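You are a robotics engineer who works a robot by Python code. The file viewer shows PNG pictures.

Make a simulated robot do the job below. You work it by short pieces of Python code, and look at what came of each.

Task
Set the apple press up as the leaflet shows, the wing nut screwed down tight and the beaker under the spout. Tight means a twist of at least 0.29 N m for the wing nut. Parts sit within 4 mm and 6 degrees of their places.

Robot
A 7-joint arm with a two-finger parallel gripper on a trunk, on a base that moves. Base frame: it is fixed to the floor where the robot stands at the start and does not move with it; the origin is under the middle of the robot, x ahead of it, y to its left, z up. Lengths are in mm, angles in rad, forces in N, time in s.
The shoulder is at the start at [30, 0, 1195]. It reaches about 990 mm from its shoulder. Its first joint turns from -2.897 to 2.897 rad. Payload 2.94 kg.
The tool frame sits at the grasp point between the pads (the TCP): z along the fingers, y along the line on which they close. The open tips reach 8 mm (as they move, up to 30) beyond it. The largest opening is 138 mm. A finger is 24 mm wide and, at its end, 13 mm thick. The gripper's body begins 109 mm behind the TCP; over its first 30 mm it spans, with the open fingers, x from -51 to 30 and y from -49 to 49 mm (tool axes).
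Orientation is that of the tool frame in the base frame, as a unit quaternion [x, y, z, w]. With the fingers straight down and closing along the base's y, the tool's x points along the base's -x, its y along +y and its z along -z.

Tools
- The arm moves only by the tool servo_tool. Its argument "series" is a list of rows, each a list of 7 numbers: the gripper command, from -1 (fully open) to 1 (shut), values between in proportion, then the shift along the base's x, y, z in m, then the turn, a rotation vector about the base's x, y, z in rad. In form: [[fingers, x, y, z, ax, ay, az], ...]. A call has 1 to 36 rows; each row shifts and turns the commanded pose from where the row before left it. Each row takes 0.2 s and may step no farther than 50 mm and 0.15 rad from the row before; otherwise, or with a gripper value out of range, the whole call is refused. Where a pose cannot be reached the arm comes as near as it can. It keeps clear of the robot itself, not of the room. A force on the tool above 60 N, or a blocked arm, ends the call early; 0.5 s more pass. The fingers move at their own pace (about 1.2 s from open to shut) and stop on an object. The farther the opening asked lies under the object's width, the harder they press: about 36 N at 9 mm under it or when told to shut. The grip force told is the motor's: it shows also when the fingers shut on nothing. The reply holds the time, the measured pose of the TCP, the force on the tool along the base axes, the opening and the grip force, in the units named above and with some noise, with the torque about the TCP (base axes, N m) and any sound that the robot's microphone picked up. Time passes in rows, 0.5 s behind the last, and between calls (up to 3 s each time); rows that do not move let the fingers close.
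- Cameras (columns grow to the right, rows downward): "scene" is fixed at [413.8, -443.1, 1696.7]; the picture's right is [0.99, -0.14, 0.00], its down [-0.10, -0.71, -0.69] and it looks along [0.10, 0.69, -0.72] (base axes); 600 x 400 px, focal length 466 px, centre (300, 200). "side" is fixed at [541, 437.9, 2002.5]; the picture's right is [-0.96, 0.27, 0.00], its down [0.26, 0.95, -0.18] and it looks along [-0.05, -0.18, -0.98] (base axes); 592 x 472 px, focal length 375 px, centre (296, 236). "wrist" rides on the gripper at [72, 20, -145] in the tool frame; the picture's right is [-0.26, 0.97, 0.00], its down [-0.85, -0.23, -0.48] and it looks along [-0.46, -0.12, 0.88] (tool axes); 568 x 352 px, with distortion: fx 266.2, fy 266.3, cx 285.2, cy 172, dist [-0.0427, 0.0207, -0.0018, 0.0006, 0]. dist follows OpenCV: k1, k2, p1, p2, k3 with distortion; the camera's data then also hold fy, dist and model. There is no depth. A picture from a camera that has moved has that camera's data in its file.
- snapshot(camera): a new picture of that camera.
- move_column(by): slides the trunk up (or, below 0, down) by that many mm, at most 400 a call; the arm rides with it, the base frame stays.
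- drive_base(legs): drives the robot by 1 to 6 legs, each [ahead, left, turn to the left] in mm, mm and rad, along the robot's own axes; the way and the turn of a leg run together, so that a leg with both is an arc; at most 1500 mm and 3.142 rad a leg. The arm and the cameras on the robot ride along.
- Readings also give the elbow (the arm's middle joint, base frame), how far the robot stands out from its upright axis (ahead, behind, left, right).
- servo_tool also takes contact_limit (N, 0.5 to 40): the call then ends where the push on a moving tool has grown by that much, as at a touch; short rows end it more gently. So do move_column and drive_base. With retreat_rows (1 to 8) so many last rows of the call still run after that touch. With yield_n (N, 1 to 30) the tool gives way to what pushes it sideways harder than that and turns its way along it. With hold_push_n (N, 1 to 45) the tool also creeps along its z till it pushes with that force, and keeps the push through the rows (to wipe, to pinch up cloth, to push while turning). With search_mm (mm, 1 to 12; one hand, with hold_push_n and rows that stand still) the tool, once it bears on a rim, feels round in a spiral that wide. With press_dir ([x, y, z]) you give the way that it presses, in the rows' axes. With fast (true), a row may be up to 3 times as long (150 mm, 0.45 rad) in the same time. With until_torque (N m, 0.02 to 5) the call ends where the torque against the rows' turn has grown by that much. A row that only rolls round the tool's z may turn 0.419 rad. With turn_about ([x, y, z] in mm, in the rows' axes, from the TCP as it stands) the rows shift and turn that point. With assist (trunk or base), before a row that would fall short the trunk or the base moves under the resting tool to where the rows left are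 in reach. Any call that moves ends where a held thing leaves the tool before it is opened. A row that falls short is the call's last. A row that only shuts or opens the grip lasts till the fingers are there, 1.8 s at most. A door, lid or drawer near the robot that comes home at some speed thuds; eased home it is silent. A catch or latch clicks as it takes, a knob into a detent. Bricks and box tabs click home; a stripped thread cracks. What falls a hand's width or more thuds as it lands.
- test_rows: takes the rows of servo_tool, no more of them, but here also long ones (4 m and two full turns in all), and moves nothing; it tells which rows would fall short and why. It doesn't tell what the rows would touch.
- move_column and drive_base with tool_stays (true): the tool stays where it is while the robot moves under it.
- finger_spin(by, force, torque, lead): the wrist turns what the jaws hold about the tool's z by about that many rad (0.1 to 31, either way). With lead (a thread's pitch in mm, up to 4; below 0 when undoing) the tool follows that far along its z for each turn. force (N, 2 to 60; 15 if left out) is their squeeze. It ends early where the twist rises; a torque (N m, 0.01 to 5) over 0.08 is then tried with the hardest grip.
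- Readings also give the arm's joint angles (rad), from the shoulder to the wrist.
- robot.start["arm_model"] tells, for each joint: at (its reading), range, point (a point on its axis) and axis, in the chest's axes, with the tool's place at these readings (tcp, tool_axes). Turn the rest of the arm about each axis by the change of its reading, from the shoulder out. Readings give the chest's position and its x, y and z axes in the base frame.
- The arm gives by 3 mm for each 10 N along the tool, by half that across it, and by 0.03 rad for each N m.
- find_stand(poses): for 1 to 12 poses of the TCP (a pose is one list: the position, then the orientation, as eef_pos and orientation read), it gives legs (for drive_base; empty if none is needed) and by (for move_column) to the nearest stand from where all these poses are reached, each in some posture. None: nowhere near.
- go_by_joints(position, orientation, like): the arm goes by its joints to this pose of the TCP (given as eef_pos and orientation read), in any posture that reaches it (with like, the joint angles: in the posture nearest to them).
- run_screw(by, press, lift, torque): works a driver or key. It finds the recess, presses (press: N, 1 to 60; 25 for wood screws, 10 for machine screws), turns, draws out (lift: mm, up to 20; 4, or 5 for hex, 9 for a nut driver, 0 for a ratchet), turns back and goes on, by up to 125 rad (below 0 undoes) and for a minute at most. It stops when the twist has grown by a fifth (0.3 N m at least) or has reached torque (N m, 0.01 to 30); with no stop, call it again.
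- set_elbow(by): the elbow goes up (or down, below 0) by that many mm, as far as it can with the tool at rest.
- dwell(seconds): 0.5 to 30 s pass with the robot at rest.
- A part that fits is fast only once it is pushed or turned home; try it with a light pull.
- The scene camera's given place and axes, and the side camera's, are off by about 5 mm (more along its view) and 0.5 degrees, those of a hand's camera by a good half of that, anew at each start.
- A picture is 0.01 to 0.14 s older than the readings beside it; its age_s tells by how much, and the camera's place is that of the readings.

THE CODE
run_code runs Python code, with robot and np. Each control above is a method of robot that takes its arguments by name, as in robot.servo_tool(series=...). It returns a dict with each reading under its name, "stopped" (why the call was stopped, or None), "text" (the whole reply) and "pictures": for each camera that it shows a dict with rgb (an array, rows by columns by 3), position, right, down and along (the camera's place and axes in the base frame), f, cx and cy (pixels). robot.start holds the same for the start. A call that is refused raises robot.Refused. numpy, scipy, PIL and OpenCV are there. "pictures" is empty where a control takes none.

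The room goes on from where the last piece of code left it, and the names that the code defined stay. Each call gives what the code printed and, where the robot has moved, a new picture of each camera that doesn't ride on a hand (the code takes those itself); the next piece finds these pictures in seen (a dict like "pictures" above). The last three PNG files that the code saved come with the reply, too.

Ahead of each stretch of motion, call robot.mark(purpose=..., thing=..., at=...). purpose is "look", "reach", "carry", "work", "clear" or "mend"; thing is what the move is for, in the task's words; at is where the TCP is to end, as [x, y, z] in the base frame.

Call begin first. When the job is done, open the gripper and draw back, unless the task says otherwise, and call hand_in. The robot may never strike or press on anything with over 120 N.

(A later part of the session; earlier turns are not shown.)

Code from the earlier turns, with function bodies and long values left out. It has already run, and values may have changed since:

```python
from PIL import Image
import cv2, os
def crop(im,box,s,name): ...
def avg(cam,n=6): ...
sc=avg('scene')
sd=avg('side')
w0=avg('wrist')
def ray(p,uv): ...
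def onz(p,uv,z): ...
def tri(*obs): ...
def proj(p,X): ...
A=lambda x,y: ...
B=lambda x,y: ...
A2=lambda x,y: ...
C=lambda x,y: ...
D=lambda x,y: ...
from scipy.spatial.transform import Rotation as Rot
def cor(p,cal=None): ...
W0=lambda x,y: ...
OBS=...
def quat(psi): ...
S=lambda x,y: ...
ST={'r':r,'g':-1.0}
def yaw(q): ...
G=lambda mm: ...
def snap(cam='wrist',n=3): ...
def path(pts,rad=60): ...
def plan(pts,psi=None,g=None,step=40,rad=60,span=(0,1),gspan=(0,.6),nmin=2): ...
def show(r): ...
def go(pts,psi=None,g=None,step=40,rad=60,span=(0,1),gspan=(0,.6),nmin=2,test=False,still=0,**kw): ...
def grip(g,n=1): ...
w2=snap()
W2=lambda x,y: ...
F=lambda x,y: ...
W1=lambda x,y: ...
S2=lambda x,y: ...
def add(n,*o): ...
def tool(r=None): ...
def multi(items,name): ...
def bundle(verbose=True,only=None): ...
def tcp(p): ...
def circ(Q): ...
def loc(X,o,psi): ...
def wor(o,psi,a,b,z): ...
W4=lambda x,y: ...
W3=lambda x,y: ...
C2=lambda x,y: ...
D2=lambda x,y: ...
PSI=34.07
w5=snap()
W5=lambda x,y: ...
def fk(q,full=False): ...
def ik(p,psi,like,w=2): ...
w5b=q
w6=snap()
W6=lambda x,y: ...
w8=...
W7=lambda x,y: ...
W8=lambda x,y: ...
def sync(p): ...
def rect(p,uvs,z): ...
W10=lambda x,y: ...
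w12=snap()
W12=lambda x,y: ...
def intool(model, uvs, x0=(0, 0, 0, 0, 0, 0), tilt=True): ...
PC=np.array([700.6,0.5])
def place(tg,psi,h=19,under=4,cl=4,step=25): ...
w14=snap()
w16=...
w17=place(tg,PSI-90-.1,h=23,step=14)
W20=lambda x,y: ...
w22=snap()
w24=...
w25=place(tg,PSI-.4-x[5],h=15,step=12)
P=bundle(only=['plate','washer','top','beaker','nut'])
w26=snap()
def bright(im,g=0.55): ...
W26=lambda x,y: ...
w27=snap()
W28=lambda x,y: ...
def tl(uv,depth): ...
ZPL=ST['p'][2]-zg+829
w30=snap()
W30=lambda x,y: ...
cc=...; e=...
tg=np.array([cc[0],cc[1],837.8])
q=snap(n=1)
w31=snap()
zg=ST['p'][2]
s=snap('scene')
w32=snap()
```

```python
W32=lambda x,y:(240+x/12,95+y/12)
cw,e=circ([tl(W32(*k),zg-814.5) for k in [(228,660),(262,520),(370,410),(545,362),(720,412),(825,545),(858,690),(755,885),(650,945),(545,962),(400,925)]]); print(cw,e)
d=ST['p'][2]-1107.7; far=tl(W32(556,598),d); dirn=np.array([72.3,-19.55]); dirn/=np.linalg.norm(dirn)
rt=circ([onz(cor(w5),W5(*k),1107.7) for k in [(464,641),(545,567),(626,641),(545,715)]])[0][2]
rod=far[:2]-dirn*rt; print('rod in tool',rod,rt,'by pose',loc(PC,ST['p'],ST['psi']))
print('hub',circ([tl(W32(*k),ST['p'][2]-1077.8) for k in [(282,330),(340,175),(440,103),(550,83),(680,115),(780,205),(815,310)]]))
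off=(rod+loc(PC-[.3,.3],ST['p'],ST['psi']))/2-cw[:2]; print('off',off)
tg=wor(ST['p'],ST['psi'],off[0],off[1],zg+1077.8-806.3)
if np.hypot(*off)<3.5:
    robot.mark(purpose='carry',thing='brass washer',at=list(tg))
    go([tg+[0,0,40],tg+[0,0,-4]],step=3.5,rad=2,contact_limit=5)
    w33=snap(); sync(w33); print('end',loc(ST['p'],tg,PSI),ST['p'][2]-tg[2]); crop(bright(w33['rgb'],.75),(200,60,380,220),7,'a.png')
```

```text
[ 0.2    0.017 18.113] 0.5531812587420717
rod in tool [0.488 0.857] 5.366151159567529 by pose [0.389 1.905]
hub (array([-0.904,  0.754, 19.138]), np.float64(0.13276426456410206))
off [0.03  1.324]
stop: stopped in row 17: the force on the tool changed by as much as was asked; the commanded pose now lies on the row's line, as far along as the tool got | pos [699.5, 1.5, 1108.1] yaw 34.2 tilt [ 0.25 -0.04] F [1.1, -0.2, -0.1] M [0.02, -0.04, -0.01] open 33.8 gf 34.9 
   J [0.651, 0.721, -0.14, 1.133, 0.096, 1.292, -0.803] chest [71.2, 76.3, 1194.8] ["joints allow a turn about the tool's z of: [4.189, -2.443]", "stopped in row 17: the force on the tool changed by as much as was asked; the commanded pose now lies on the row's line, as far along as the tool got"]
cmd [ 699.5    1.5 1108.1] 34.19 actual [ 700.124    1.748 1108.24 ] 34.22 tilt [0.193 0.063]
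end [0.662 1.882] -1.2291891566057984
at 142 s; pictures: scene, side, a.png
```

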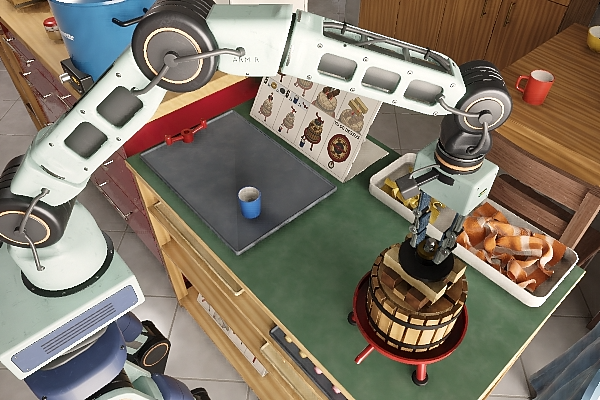

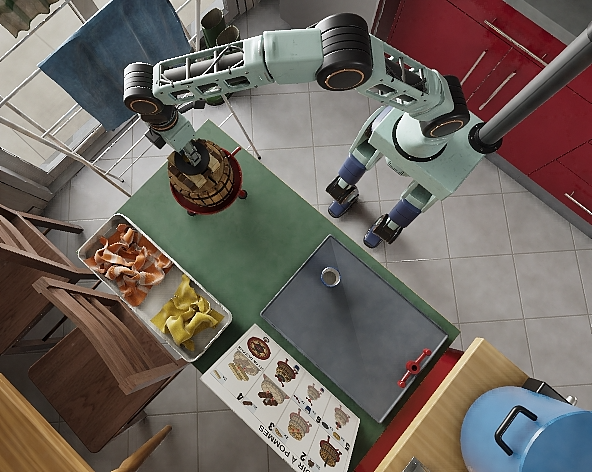

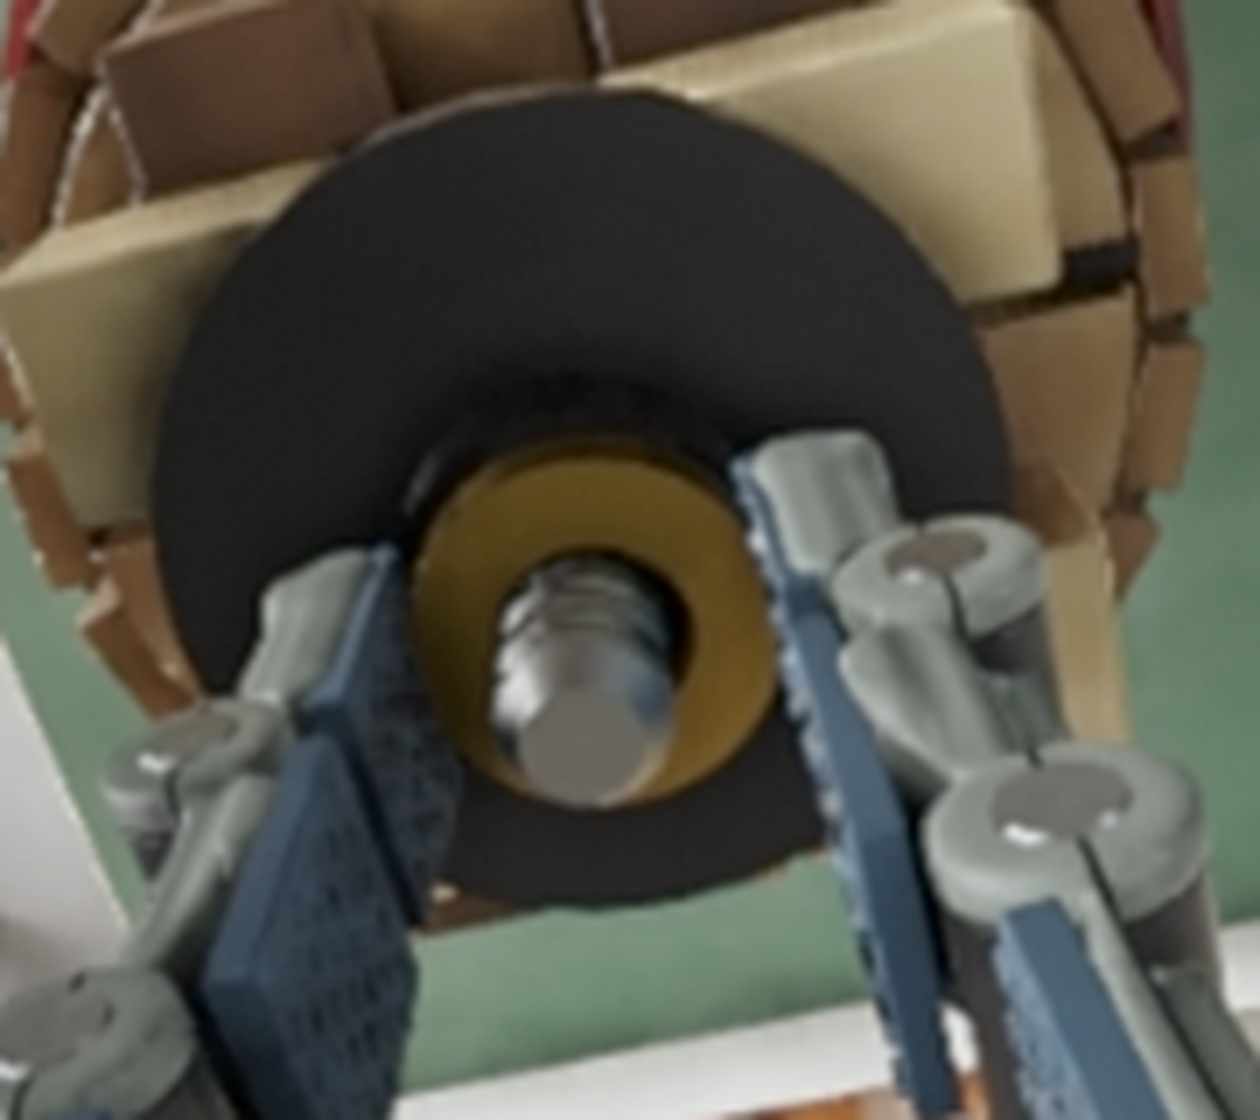

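```python
add('leafBR',(w26,F(634,610)),(w14,F(931,704))); add('leafBL',(w22,F(1108,536)),(w30,F(1120,534)),(w31,F(1192,616)))
add('leafTR',(sc,A2(918,392)),(sd,(190+60/6,315+378/6)))
add('nut',(w30,F(792,123)),(w31,F(812,136)))
add('lb',(w26,F(765,635)),(w6,F(236,627)),(w14,F(988,642)),(w5b,F(653,511)),(w2,F(599,757)))
P=bundle(only=['leafBR','leafBL','leafTR','lb','nut','spout','beaker'])
ex=P['leafBR']-P['leafBL']; ex/=np.linalg.norm(ex); ey=P['leafTR']-P['leafBR']; ey-=ex*(ey@ex); ey/=np.linalg.norm(ey)
print((P['lb']-P['leafBR'])@np.cross(ex,ey))
def rectif(p,x0,x1,y0,y1,s):
    xs,ys=np.meshgrid(np.arange(x0,x1,1/s),np.arange(y1,y0,-1/s))
    X=P['lb']+xs[...,None]*ex+ys[...,None]*ey
    uv=proj(cor(p),X.reshape(-1,3)).reshape(*xs.shape,2).astype(np.float32)-.5
    return cv2.remap(p['rgb'],uv[...,0],uv[...,1],cv2.INTER_CUBIC)
Image.fromarray(np.hstack([rectif(p,-45,45,-15,105,8) for p in (w6,w26)])).save('a.png')
Image.fromarray(np.hstack([rectif(p,-45,45,-15,105,8) for p in (w5b,w27)])).save('b.png')
multi([(sc['rgb'],(345,335,385,375),12),(w8['rgb'],(245,0,285,55),12),(w0['rgb'],(178,275,208,310),14)],'c.png')
```

```text
{'scene': array([ 0.375, -5.733,  1.154, -0.289,  0.403, -0.174]), 'side': array([ 0.26 , -0.435, 12.051, -0.155,  0.164, -0.236]), 'wrist': array([ 0.207,  0.086,  3.59 ,  0.148, -0.048, -0.143])} wrist sd [0.171 0.502 1.032 0.036 0.037 0.04 ] fing [11.574 69.286  7.61  25.239 28.664] [ 0.6 -0.4  0.3  0.1 -0.7  0.5 -1.2  0.5  0.5  0.3  1.4  0.7 -0.7 -0.   0.   0.7  0.9]
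nut [247.5 702.7 836.5] [0.4 0.4 1.3] [0.2, 0.1, 0.4, 0.2, 0.6, 0.5, 1.2, 1.5]
beaker [412.4 382.5 869.3] [0.6 0.4 1.4] [0.9, 0.6, 0.3, 0.7, 0.8, 0.5, 2.0]
spout [578.5 -81.4 878.6] [0.7 0.8 1.9] [0.5, 0.1, 1.2, 0.5]
leafBR [674.6 455.5 803.9] [0.5 0.5 1.2] [0.7, 0.7, 1.1, 0.4, 0.3, 0.8, 0.7, 0.8, 1.9]
leafBL [441.1 806.7 804.1] [0.7 0.8 1.4] [0.2, 1.4, 0.2, 1.9, 0.3, 0.9, 0.4, 1.2]
leafTR [ 798.3  538.5 1065.5] [1.2 1.6 2.6] [0.2, 0.1]
lb [651.5 511.1 822.7] [1.  0.5 1.4] [0.2, 0.5, 0.9, 0.4, 0.1]
-0.6788158848248376
at 142 s; pictures: a.png, b.png, c.png
```

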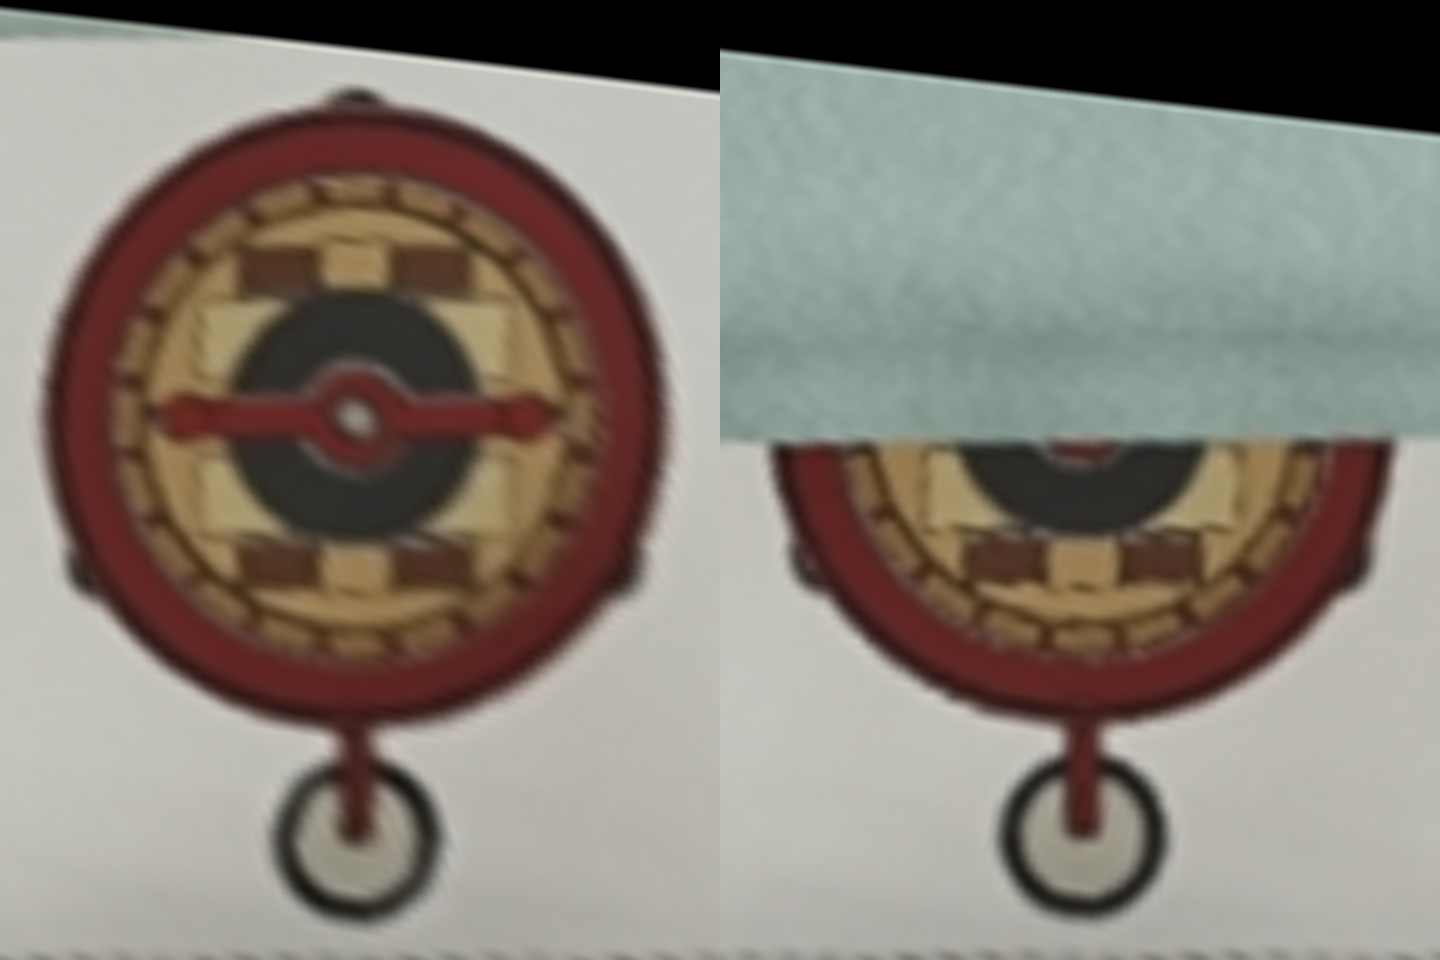

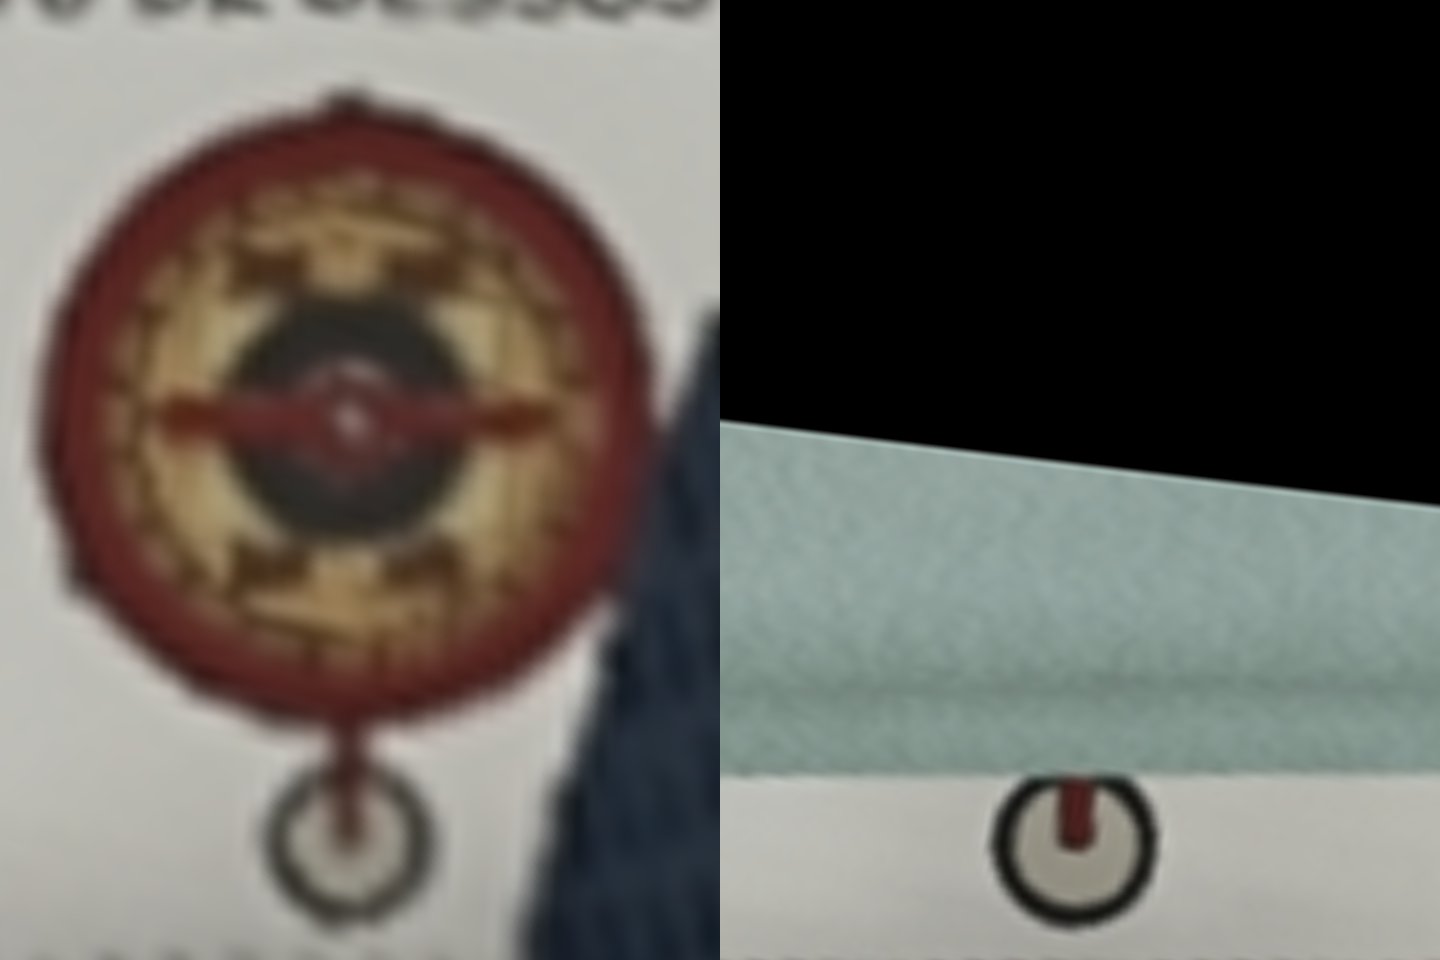

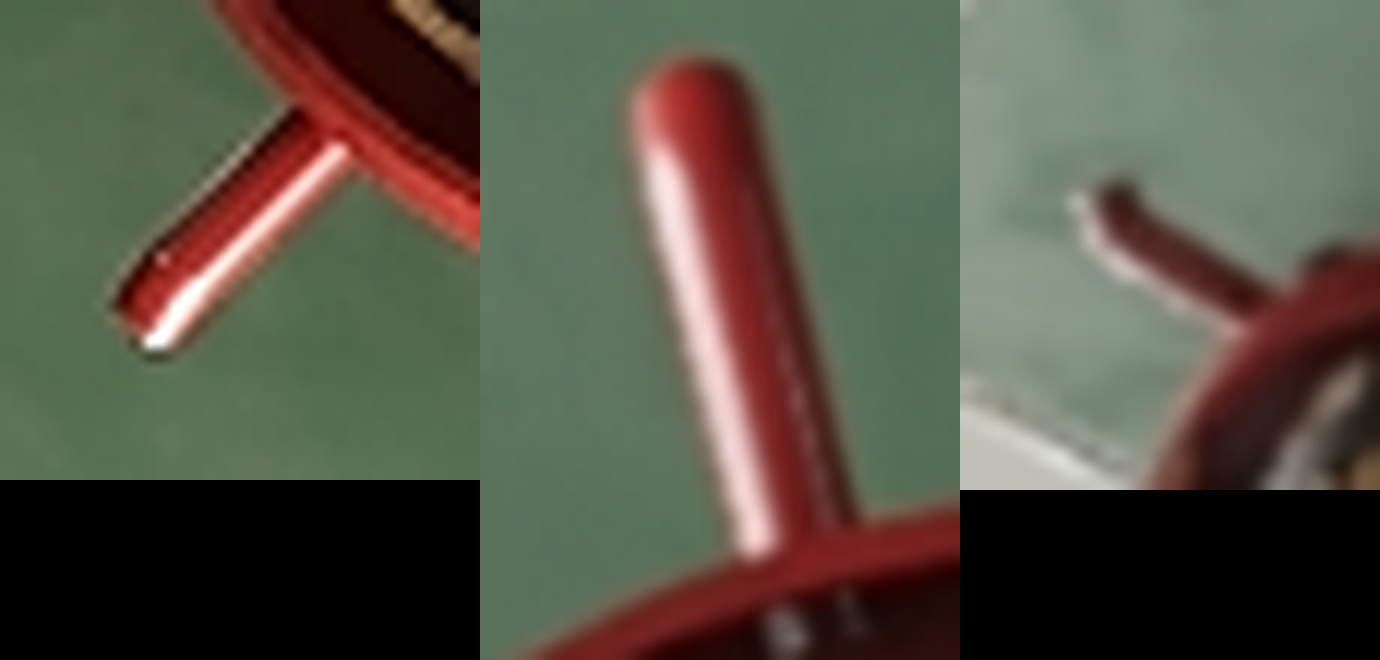

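```python
OBS['spout']=[(sc,(356.1,362.5)),(w0,(188.2,288.6)),(w8,(262.5,8.75)),(w12,W12(145,362)),(w16,W12(150,692)),(w17,F(437,383)),(sd,D(850,228))]
add('tcorner',(w8,F(341,79)),(w24,F(351,55)),(w25,F(302,34)),(sd,S(458,262)),(w0,W0(42,955)))
P=bundle(only=['spout','tcorner','beaker']); print(loc(P['spout'],PC,PSI),loc(P['tcorner'],PC,PSI))
ST['tilt']=0.
def RT(psi,tilt): return Rot.from_euler('z',psi,degrees=True)*Rot.from_euler('y',-tilt,degrees=True)*Rot.from_quat([0,1,0,0])
def plan(pts,psi=None,g=None,step=40,rad=60,span=(0,1),gspan=(0,.6),nmin=2,tilt=None):
    pp,L=path([ST['p']]+list(pts),rad); psi=ST['psi'] if psi is None else psi; g=ST['g'] if g is None else g
    tilt=ST['tilt'] if tilt is None else tilt
    n=nmin
    while True:
        k=np.arange(n)+.5; w=np.minimum(1,np.minimum(k,n-k)/2.2); s=np.r_[0,np.cumsum(w)]/w.sum()
        Q=np.stack([np.interp(s*L[-1],L,pp[:,j]) for j in range(3)],1) if L[-1]>1e-9 else np.tile(pp[0],(n+1,1))
        a=np.clip((s-span[0])/(span[1]-span[0]),0,1)
        Rs=[RT(ST['psi']+x*(psi-ST['psi']),ST['tilt']+x*(tilt-ST['tilt'])) for x in a]
        rv=np.array([(Rs[i+1]*Rs[i].inv()).as_rotvec() for i in range(n)])
        if np.linalg.norm(np.diff(Q,axis=0),axis=1).max()<=step and np.linalg.norm(rv,axis=1).max()<=0.14: break
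        n+=1
    gs=ST['g']+(g-ST['g'])*np.clip((s[1:]-gspan[0])/(gspan[1]-gspan[0]),0,1)
    return [[float(gs[i]),*map(float,(Q[i+1]-Q[i])/1000),*map(float,rv[i])] for i in range(n)],Q[-1],psi,g,tilt
def go(pts,psi=None,g=None,step=40,rad=60,span=(0,1),gspan=(0,.6),nmin=2,test=False,still=0,tilt=None,**kw):
    rows,pe,psi,g,tilt=plan(pts,psi,g,step,rad,span,gspan,nmin,tilt); rows+=[[g,0,0,0,0,0,0]]*still
    t=robot.test_rows(series=rows)['text']
    if test: print(len(rows),t); return
    if 'every row is in reach' not in t: raise RuntimeError(t)
    r=robot.servo_tool(series=rows,**kw); ST['r']=r; ST['g']=g; ST['tilt']=tilt
    if r['stopped']: ST['p']=np.array(r['eef_pos']); ST['psi']+=(yaw(r['orientation'])-ST['psi']+180)%360-180
    else: ST['p']=pe; ST['psi']=psi
    show(r); return r
ZW=ST['p'][2]-zg+814.5; print('washer top',ZW)
robot.mark(purpose='clear',thing='brass washer',at=list(ST['p']+[0,0,60]))
grip(G(56))
TB=15; zh=RT(PSI,TB).apply([0,0,1.])
tg=P['beaker']+[0,0,-5]-13*zh
robot.mark(purpose='reach',thing='beaker',at=list(tg))
go([wor(PC,PSI,0,1,1175),wor(PC,PSI,-20,170,1160),tg+[0,0,150],tg+[0,0,50]],psi=PSI,tilt=TB,g=G(84),span=(.3,.9),gspan=(.3,.7),rad=[26,90,60])
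w34=snap(); sync(w34); crop(w34['rgb'],(0,0,568,352),2.5,'a.png')
crop(w34['rgb'],(230,45,340,165),10,'b.png')
```

```text
{'scene': array([ 0.517, -5.135,  1.341, -0.258,  0.402, -0.215]), 'side': array([-0.693, -0.806, 12.55 , -0.174,  0.215, -0.221]), 'wrist': array([ 0.232,  0.084,  3.528,  0.144, -0.059, -0.142])} wrist sd [0.171 0.502 1.028 0.035 0.036 0.039] fing [11.578 69.3    7.587 25.247 28.647] [ 0.6 -0.4  0.4  0.2 -0.7  0.6 -1.2  0.5  0.5  0.3  1.4  0.7 -0.7  0.   0.   0.7  0.9]
beaker [412.4 382.4 869.4] [0.6 0.4 1.4] [0.9, 0.6, 0.3, 0.7, 0.9, 0.5, 2.0]
spout [578.8 -81.8 874.8] [0.5 0.5 1.6] [0.6, 0.8, 0.5, 0.5, 0.1, 0.3, 0.5]
tcorner [ 658.6 -246.5  802.4] [0.8 1.6 3.2] [0.6, 1.2, 0.4, 0.6, 1.8]
[-147.002    0.024] [-173.144 -181.111]
washer top 1084.7708108433942
stop: None | pos [699.5, 1.5, 1108.1] yaw 34.2 tilt [ 0.25 -0.04] F [0.2, -0.5, 0.2] M [-0.02, 0.0, -0.01] open 56.5 gf 0.0 
   J [0.651, 0.721, -0.14, 1.133, 0.096, 1.29, -0.803] chest [71.3, 76.3, 1194.8] ['mean force: [-0.02, 0.1, 0.06]', "joints allow a turn about the tool's z of: [4.189, -2.443]"]
stop: None | pos [409.5, 379.8, 926.0] yaw 34.5 tilt [12.18  8.3 ] F [-0.1, 0.2, 0.8] M [-0.03, -0.01, 0.02] open 83.7 gf 0.1 
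   J [-0.23, 0.466, -0.038, 2.293, -0.218, 0.127, 0.387] chest [71.2, 76.2, 1194.8] ["joints allow a turn about the tool's z of: [4.014, -4.363]"]
cmd [409.591 380.557 926.939] 34.07 actual [409.496 379.228 926.244] 34.45 tilt [12.106  8.327]
at 147 s; pictures: scene, side, a.png, b.png
```

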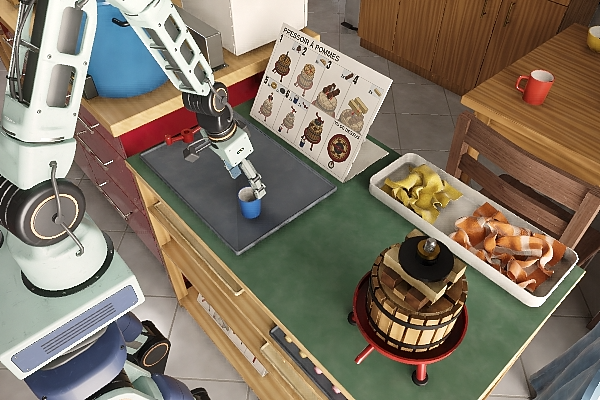

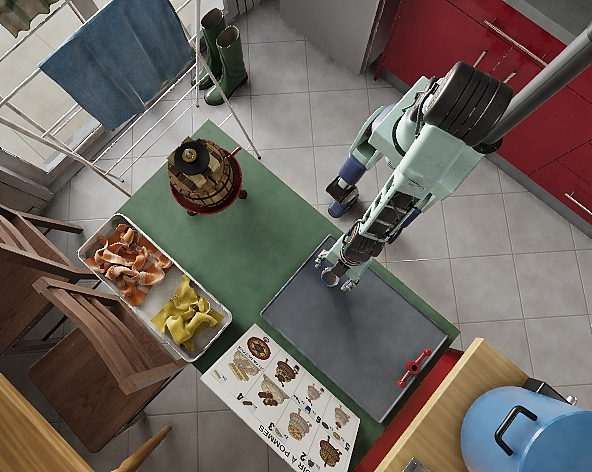

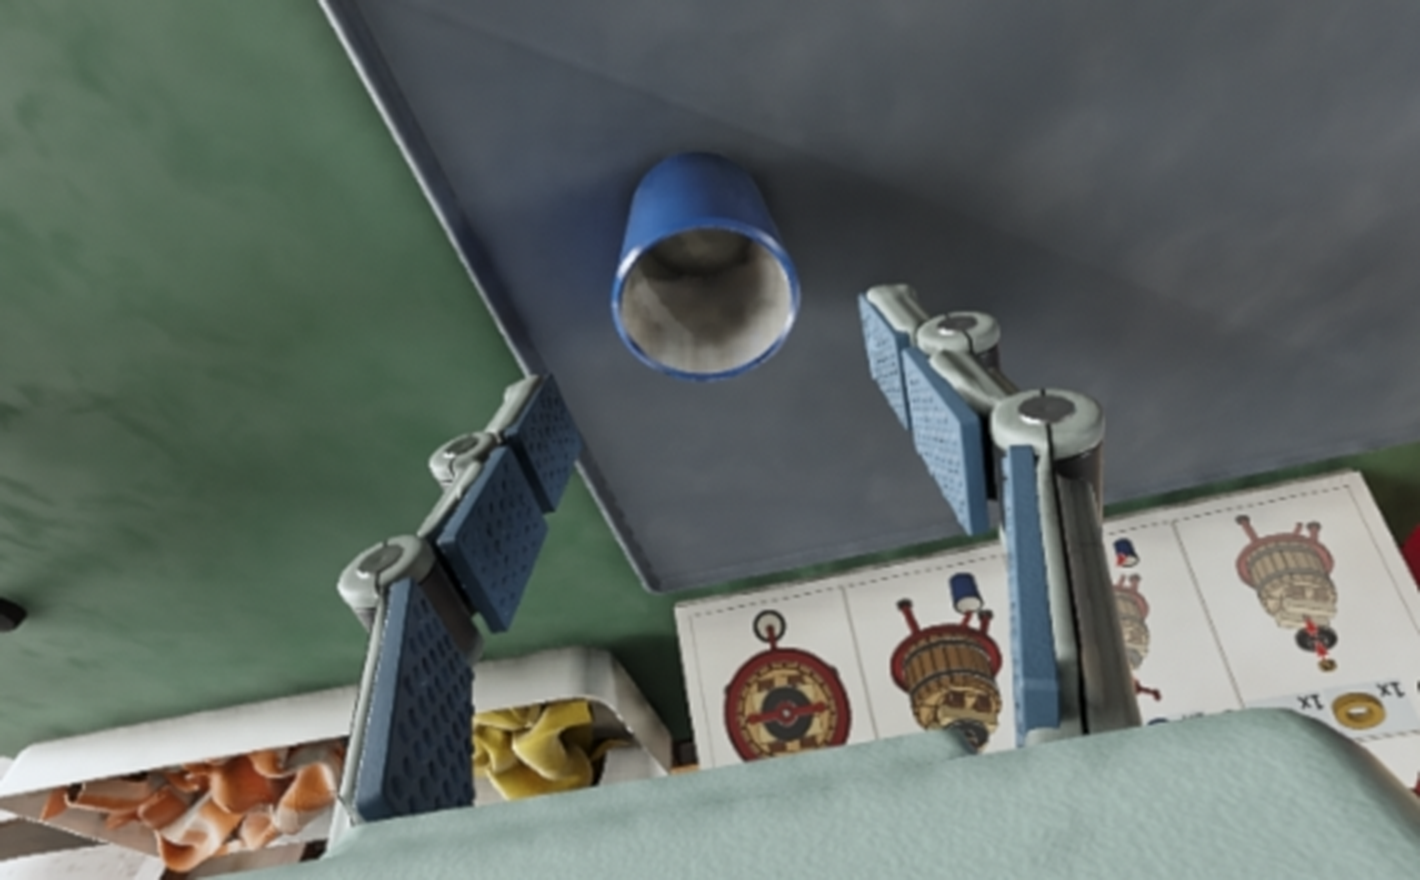

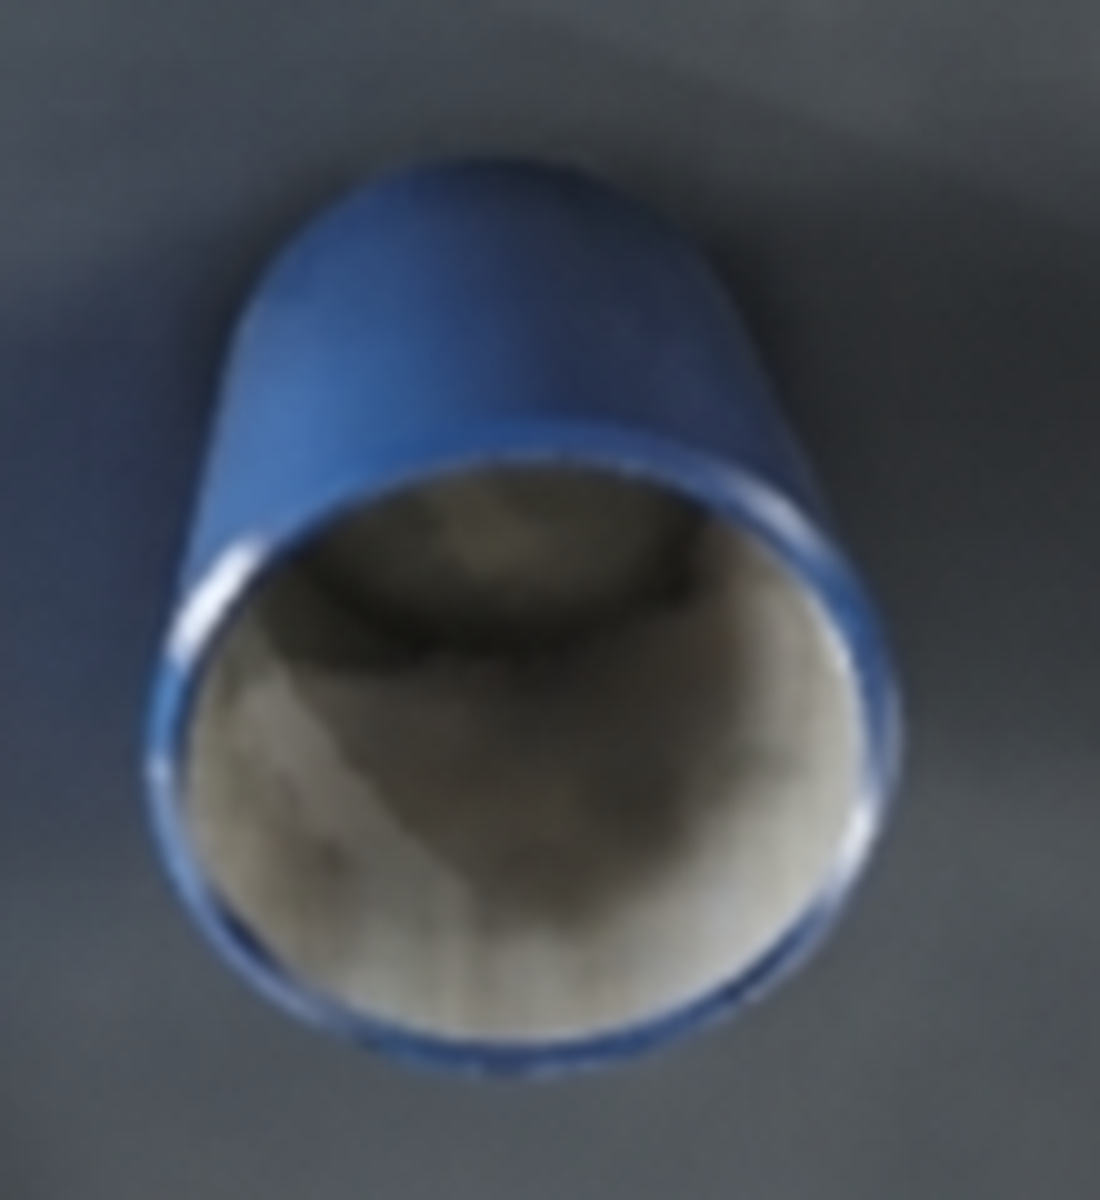

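```python
W34=lambda x,y:(230+x/10,45+y/10)
rim=[(163,765),(205,610),(340,485),(530,438),(700,475),(830,580),(884,735),(845,875),(715,1005),(520,1060),(340,1020),(215,915)]
for z in (866,868,870): print(z,circ([onz(cor(w34),W34(*k),z) for k in rim]), circ([onz(cor(w5b),F(*k),z) for k in [(499,172),(514,135),(550,121),(587,137),(602,172),(587,208),(550,223),(514,208)]]))
for z in (804,806.3,808): print('bottom',z,circ([onz(cor(w34),W34(*k),z) for k in [(235,330),(280,245),(370,182),(480,157),(600,178),(690,240),(740,320)]]))
TB=11; PB=43; zh=RT(PB,TB).apply([0,0,1.])
bc=np.array([412.4,382.3,869.4]); tg=bc+[0,0,-6]-13*zh
robot.mark(purpose='reach',thing='beaker',at=list(tg))
go([tg-24*zh,tg],psi=PB,tilt=TB,span=(0,.55),step=14,rad=15)
grip(1)
w35=snap(); sync(w35); zg=ST['p'][2]; print(tg); crop(w35['rgb'],(0,0,568,352),2.5,'a.png')
crop(w35['rgb'],(220,70,350,210),9,'b.png')
```

```text
866 (array([415.453, 382.829,  28.173]), np.float64(0.17565429887224226)) (array([413.369, 382.788,  28.984]), np.float64(1.4336060406878097))
868 (array([414.305, 382.302,  27.86 ]), np.float64(0.17370030291693794)) (array([412.987, 383.146,  28.841]), np.float64(1.4265636195662417))
870 (array([413.158, 381.774,  27.546]), np.float64(0.17174630700596794)) (array([412.604, 383.503,  28.699]), np.float64(1.419521199268388))
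bottom 804 (array([415.445, 382.82 ,  25.784]), np.float64(0.30145268385886936))
bottom 806.3 (array([414.464, 382.369,  25.538]), np.float64(0.298585147387886))
bottom 808 (array([413.738, 382.036,  25.357]), np.float64(0.2964656639543648))
stop: None | pos [410.9, 379.4, 875.9] yaw 42.5 tilt [8.1  7.19] F [-0.7, 0.8, 0.2] M [0.0, 0.02, 0.0] open 83.7 gf 0.1 
   J [-0.12, 0.625, 0.052, 2.218, -0.272, 0.112, 0.262] chest [71.3, 76.3, 1194.8] ["joints allow a turn about the tool's z of: [4.189, -4.189]"]
stop: None | pos [410.9, 379.4, 876.2] yaw 42.5 tilt [8.16 7.33] F [0.4, 0.2, -0.4] M [-0.02, -0.01, -0.02] open 56.9 gf 35.3 
   J [-0.12, 0.623, 0.052, 2.218, -0.272, 0.112, 0.26] chest [71.3, 76.3, 1194.8] ['mean force: [0.06, -0.12, -0.02]', "joints allow a turn about the tool's z of: [4.189, -4.189]"]
cmd [410.586 380.608 876.161] 43 actual [411.115 379.388 876.116] 42.49 tilt [8.032 7.296]
[410.586 380.608 876.161]
at 150 s; pictures: scene, side, a.png, b.png
```

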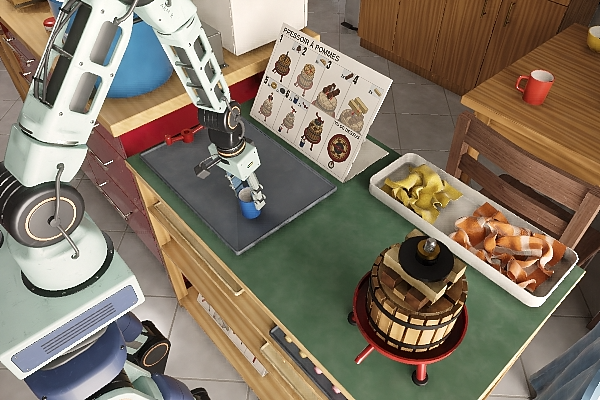

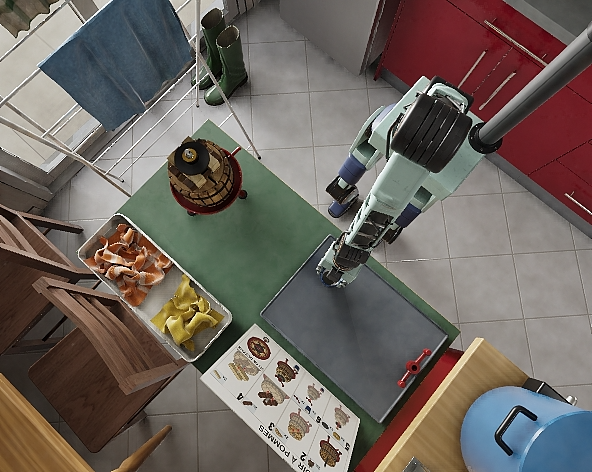

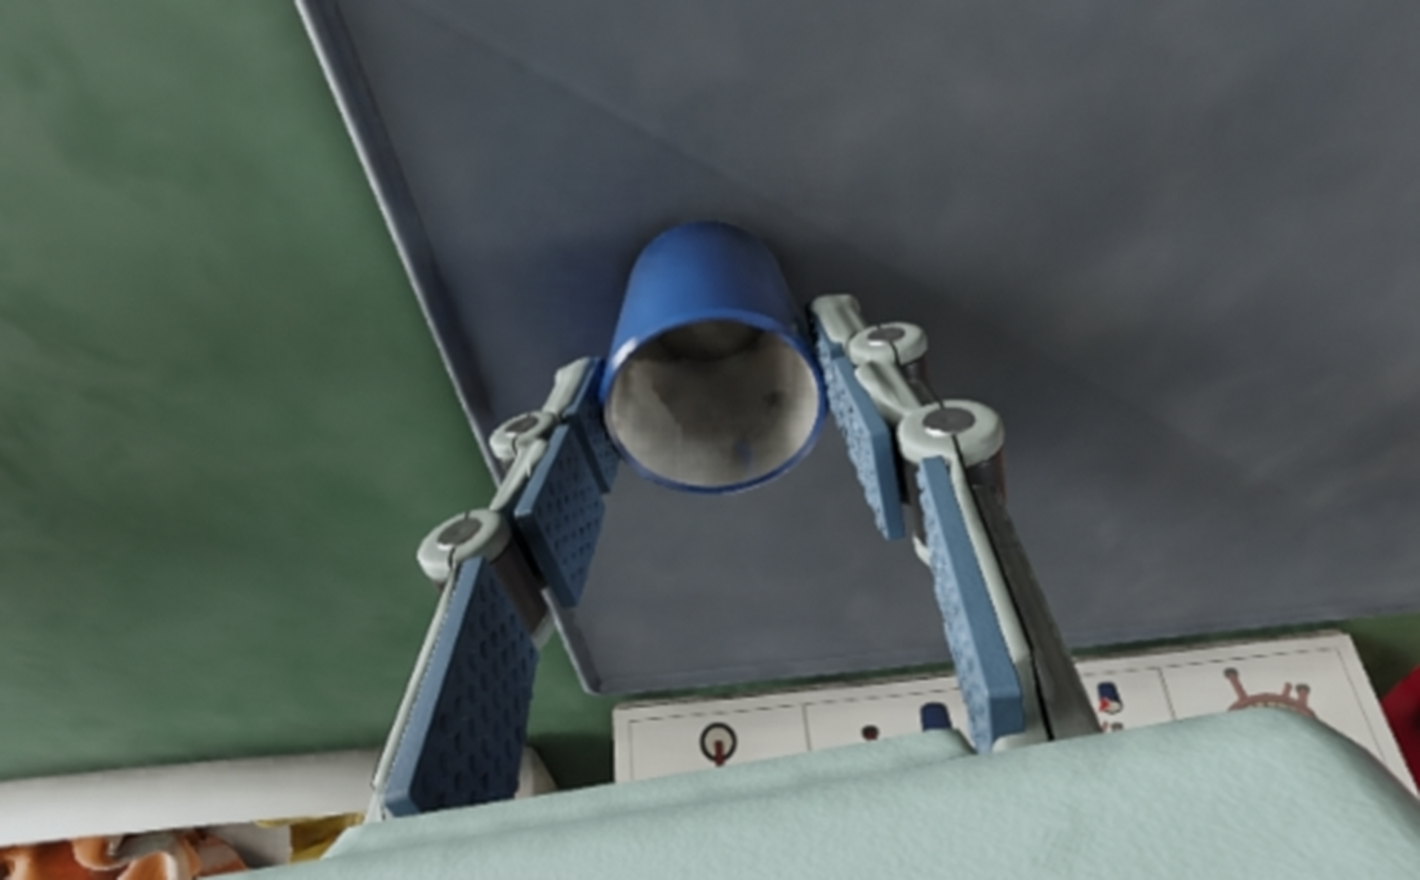

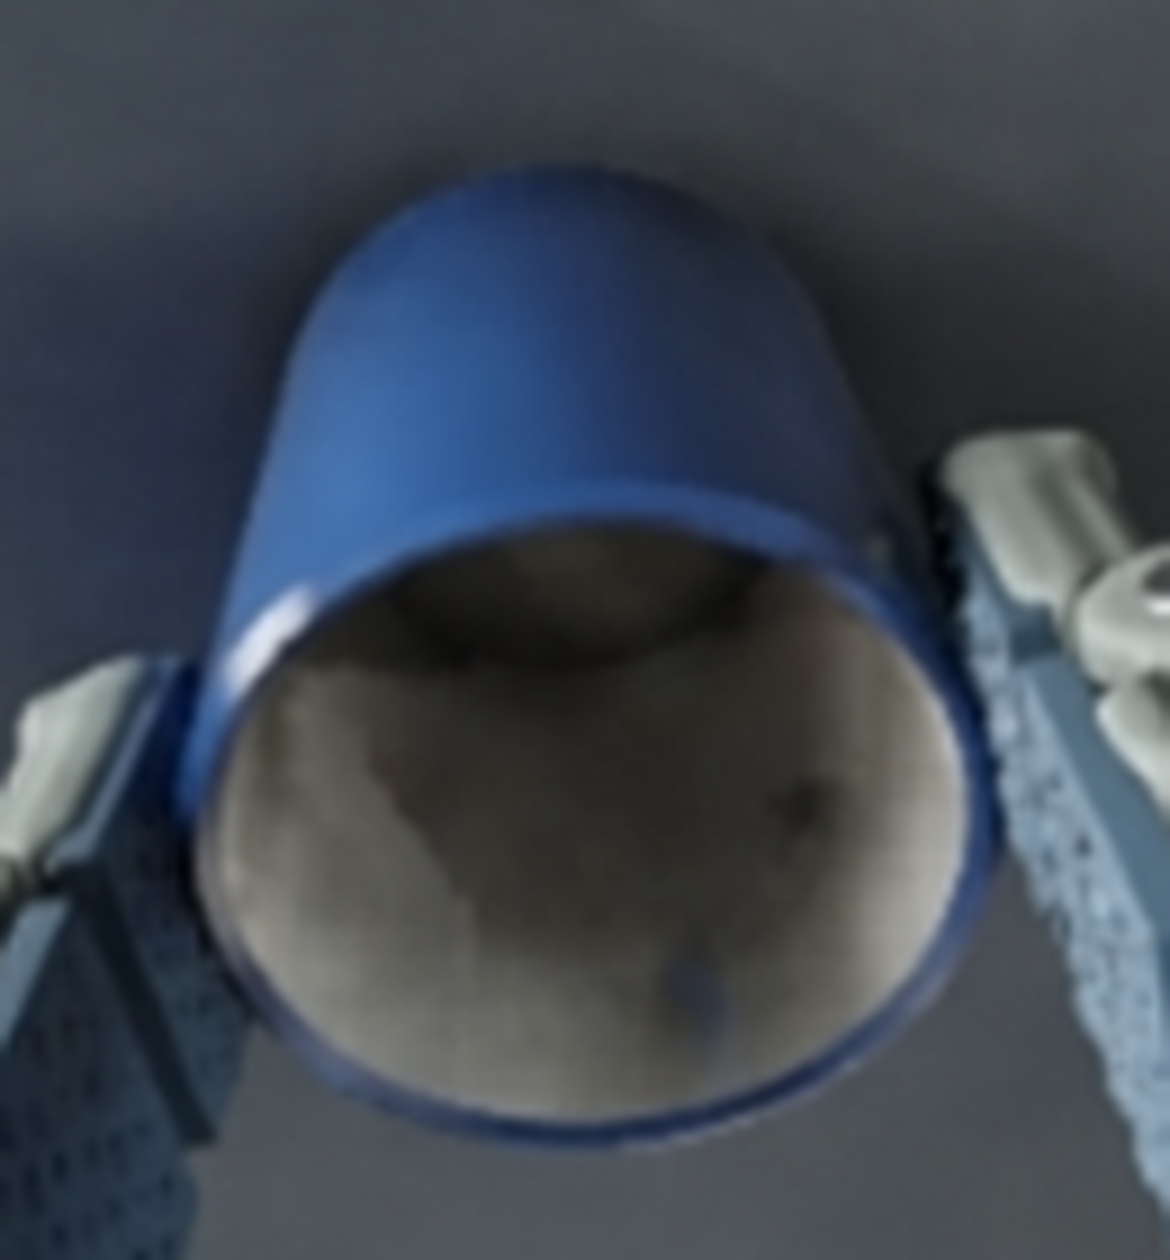

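```python
W35=lambda x,y:(220+x/9,70+y/9)
rim=[(200,820),(250,660),(400,545),(610,497),(800,540),(930,650),(985,810),(930,975),(780,1095),(590,1136),(400,1100),(255,990)]
t35,R35,y35=tcp(w35)
for z in (866.5,868,869.5): cb,e=circ([onz(cor(w35),W35(*k),z) for k in rim]); print(z,loc(cb,t35,y35),cb[2],e)
cb,e=circ([onz(cor(w35),W35(*k),806.3) for k in [(295,350),(345,258),(440,190),(560,163),(680,188),(770,255),(820,330)]]); print(loc(cb,t35,y35),cb[2],e)
robot.mark(purpose='carry',thing='beaker',at=list(wor(PC,PSI,-153,0,872)))
go([ST['p']+[0,0,62],wor(PC,PSI,-200,110,zg+50),wor(PC,PSI,-200,0,zg+8)],psi=PSI,rad=[38,70],step=34,span=(.1,.8))
w36=snap(); sync(w36); crop(w36['rgb'],(0,0,568,352),2.5,'a.png'); crop(w36['rgb'],(220,70,350,250),7,'b.png')
s36=snap('scene'); crop(s36['rgb'],(290,300,410,400),10,'c.png')
```

```text
866.5 [ 5.469 -0.327] 28.11313516556771 0.327174521945679
868 [ 4.345 -0.109] 27.802436751475252 0.32355868176667
869.5 [3.222 0.109] 27.491738337374667 0.31994284160897735
[ 3.528 -0.06 ] 24.736236240056392 0.20112217502691365
stop: None | pos [533.0, -110.8, 883.5] yaw 34.5 tilt [9.14 5.94] F [-0.6, 0.2, -0.1] M [-0.03, 0.04, 0.02] open 56.9 gf 35.7 
   J [1.473, 0.773, 0.45, 1.939, -0.332, 0.422, -0.88] chest [71.2, 76.3, 1194.8] ["joints allow a turn about the tool's z of: [5.061, -2.793]"]
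cmd [ 534.929 -111.541  884.116] 34.07 actual [ 533.497 -110.421  883.953] 34.47 tilt [9.165 5.895]
at 154 s; pictures: scene, side, a.png, b.png, c.png
```

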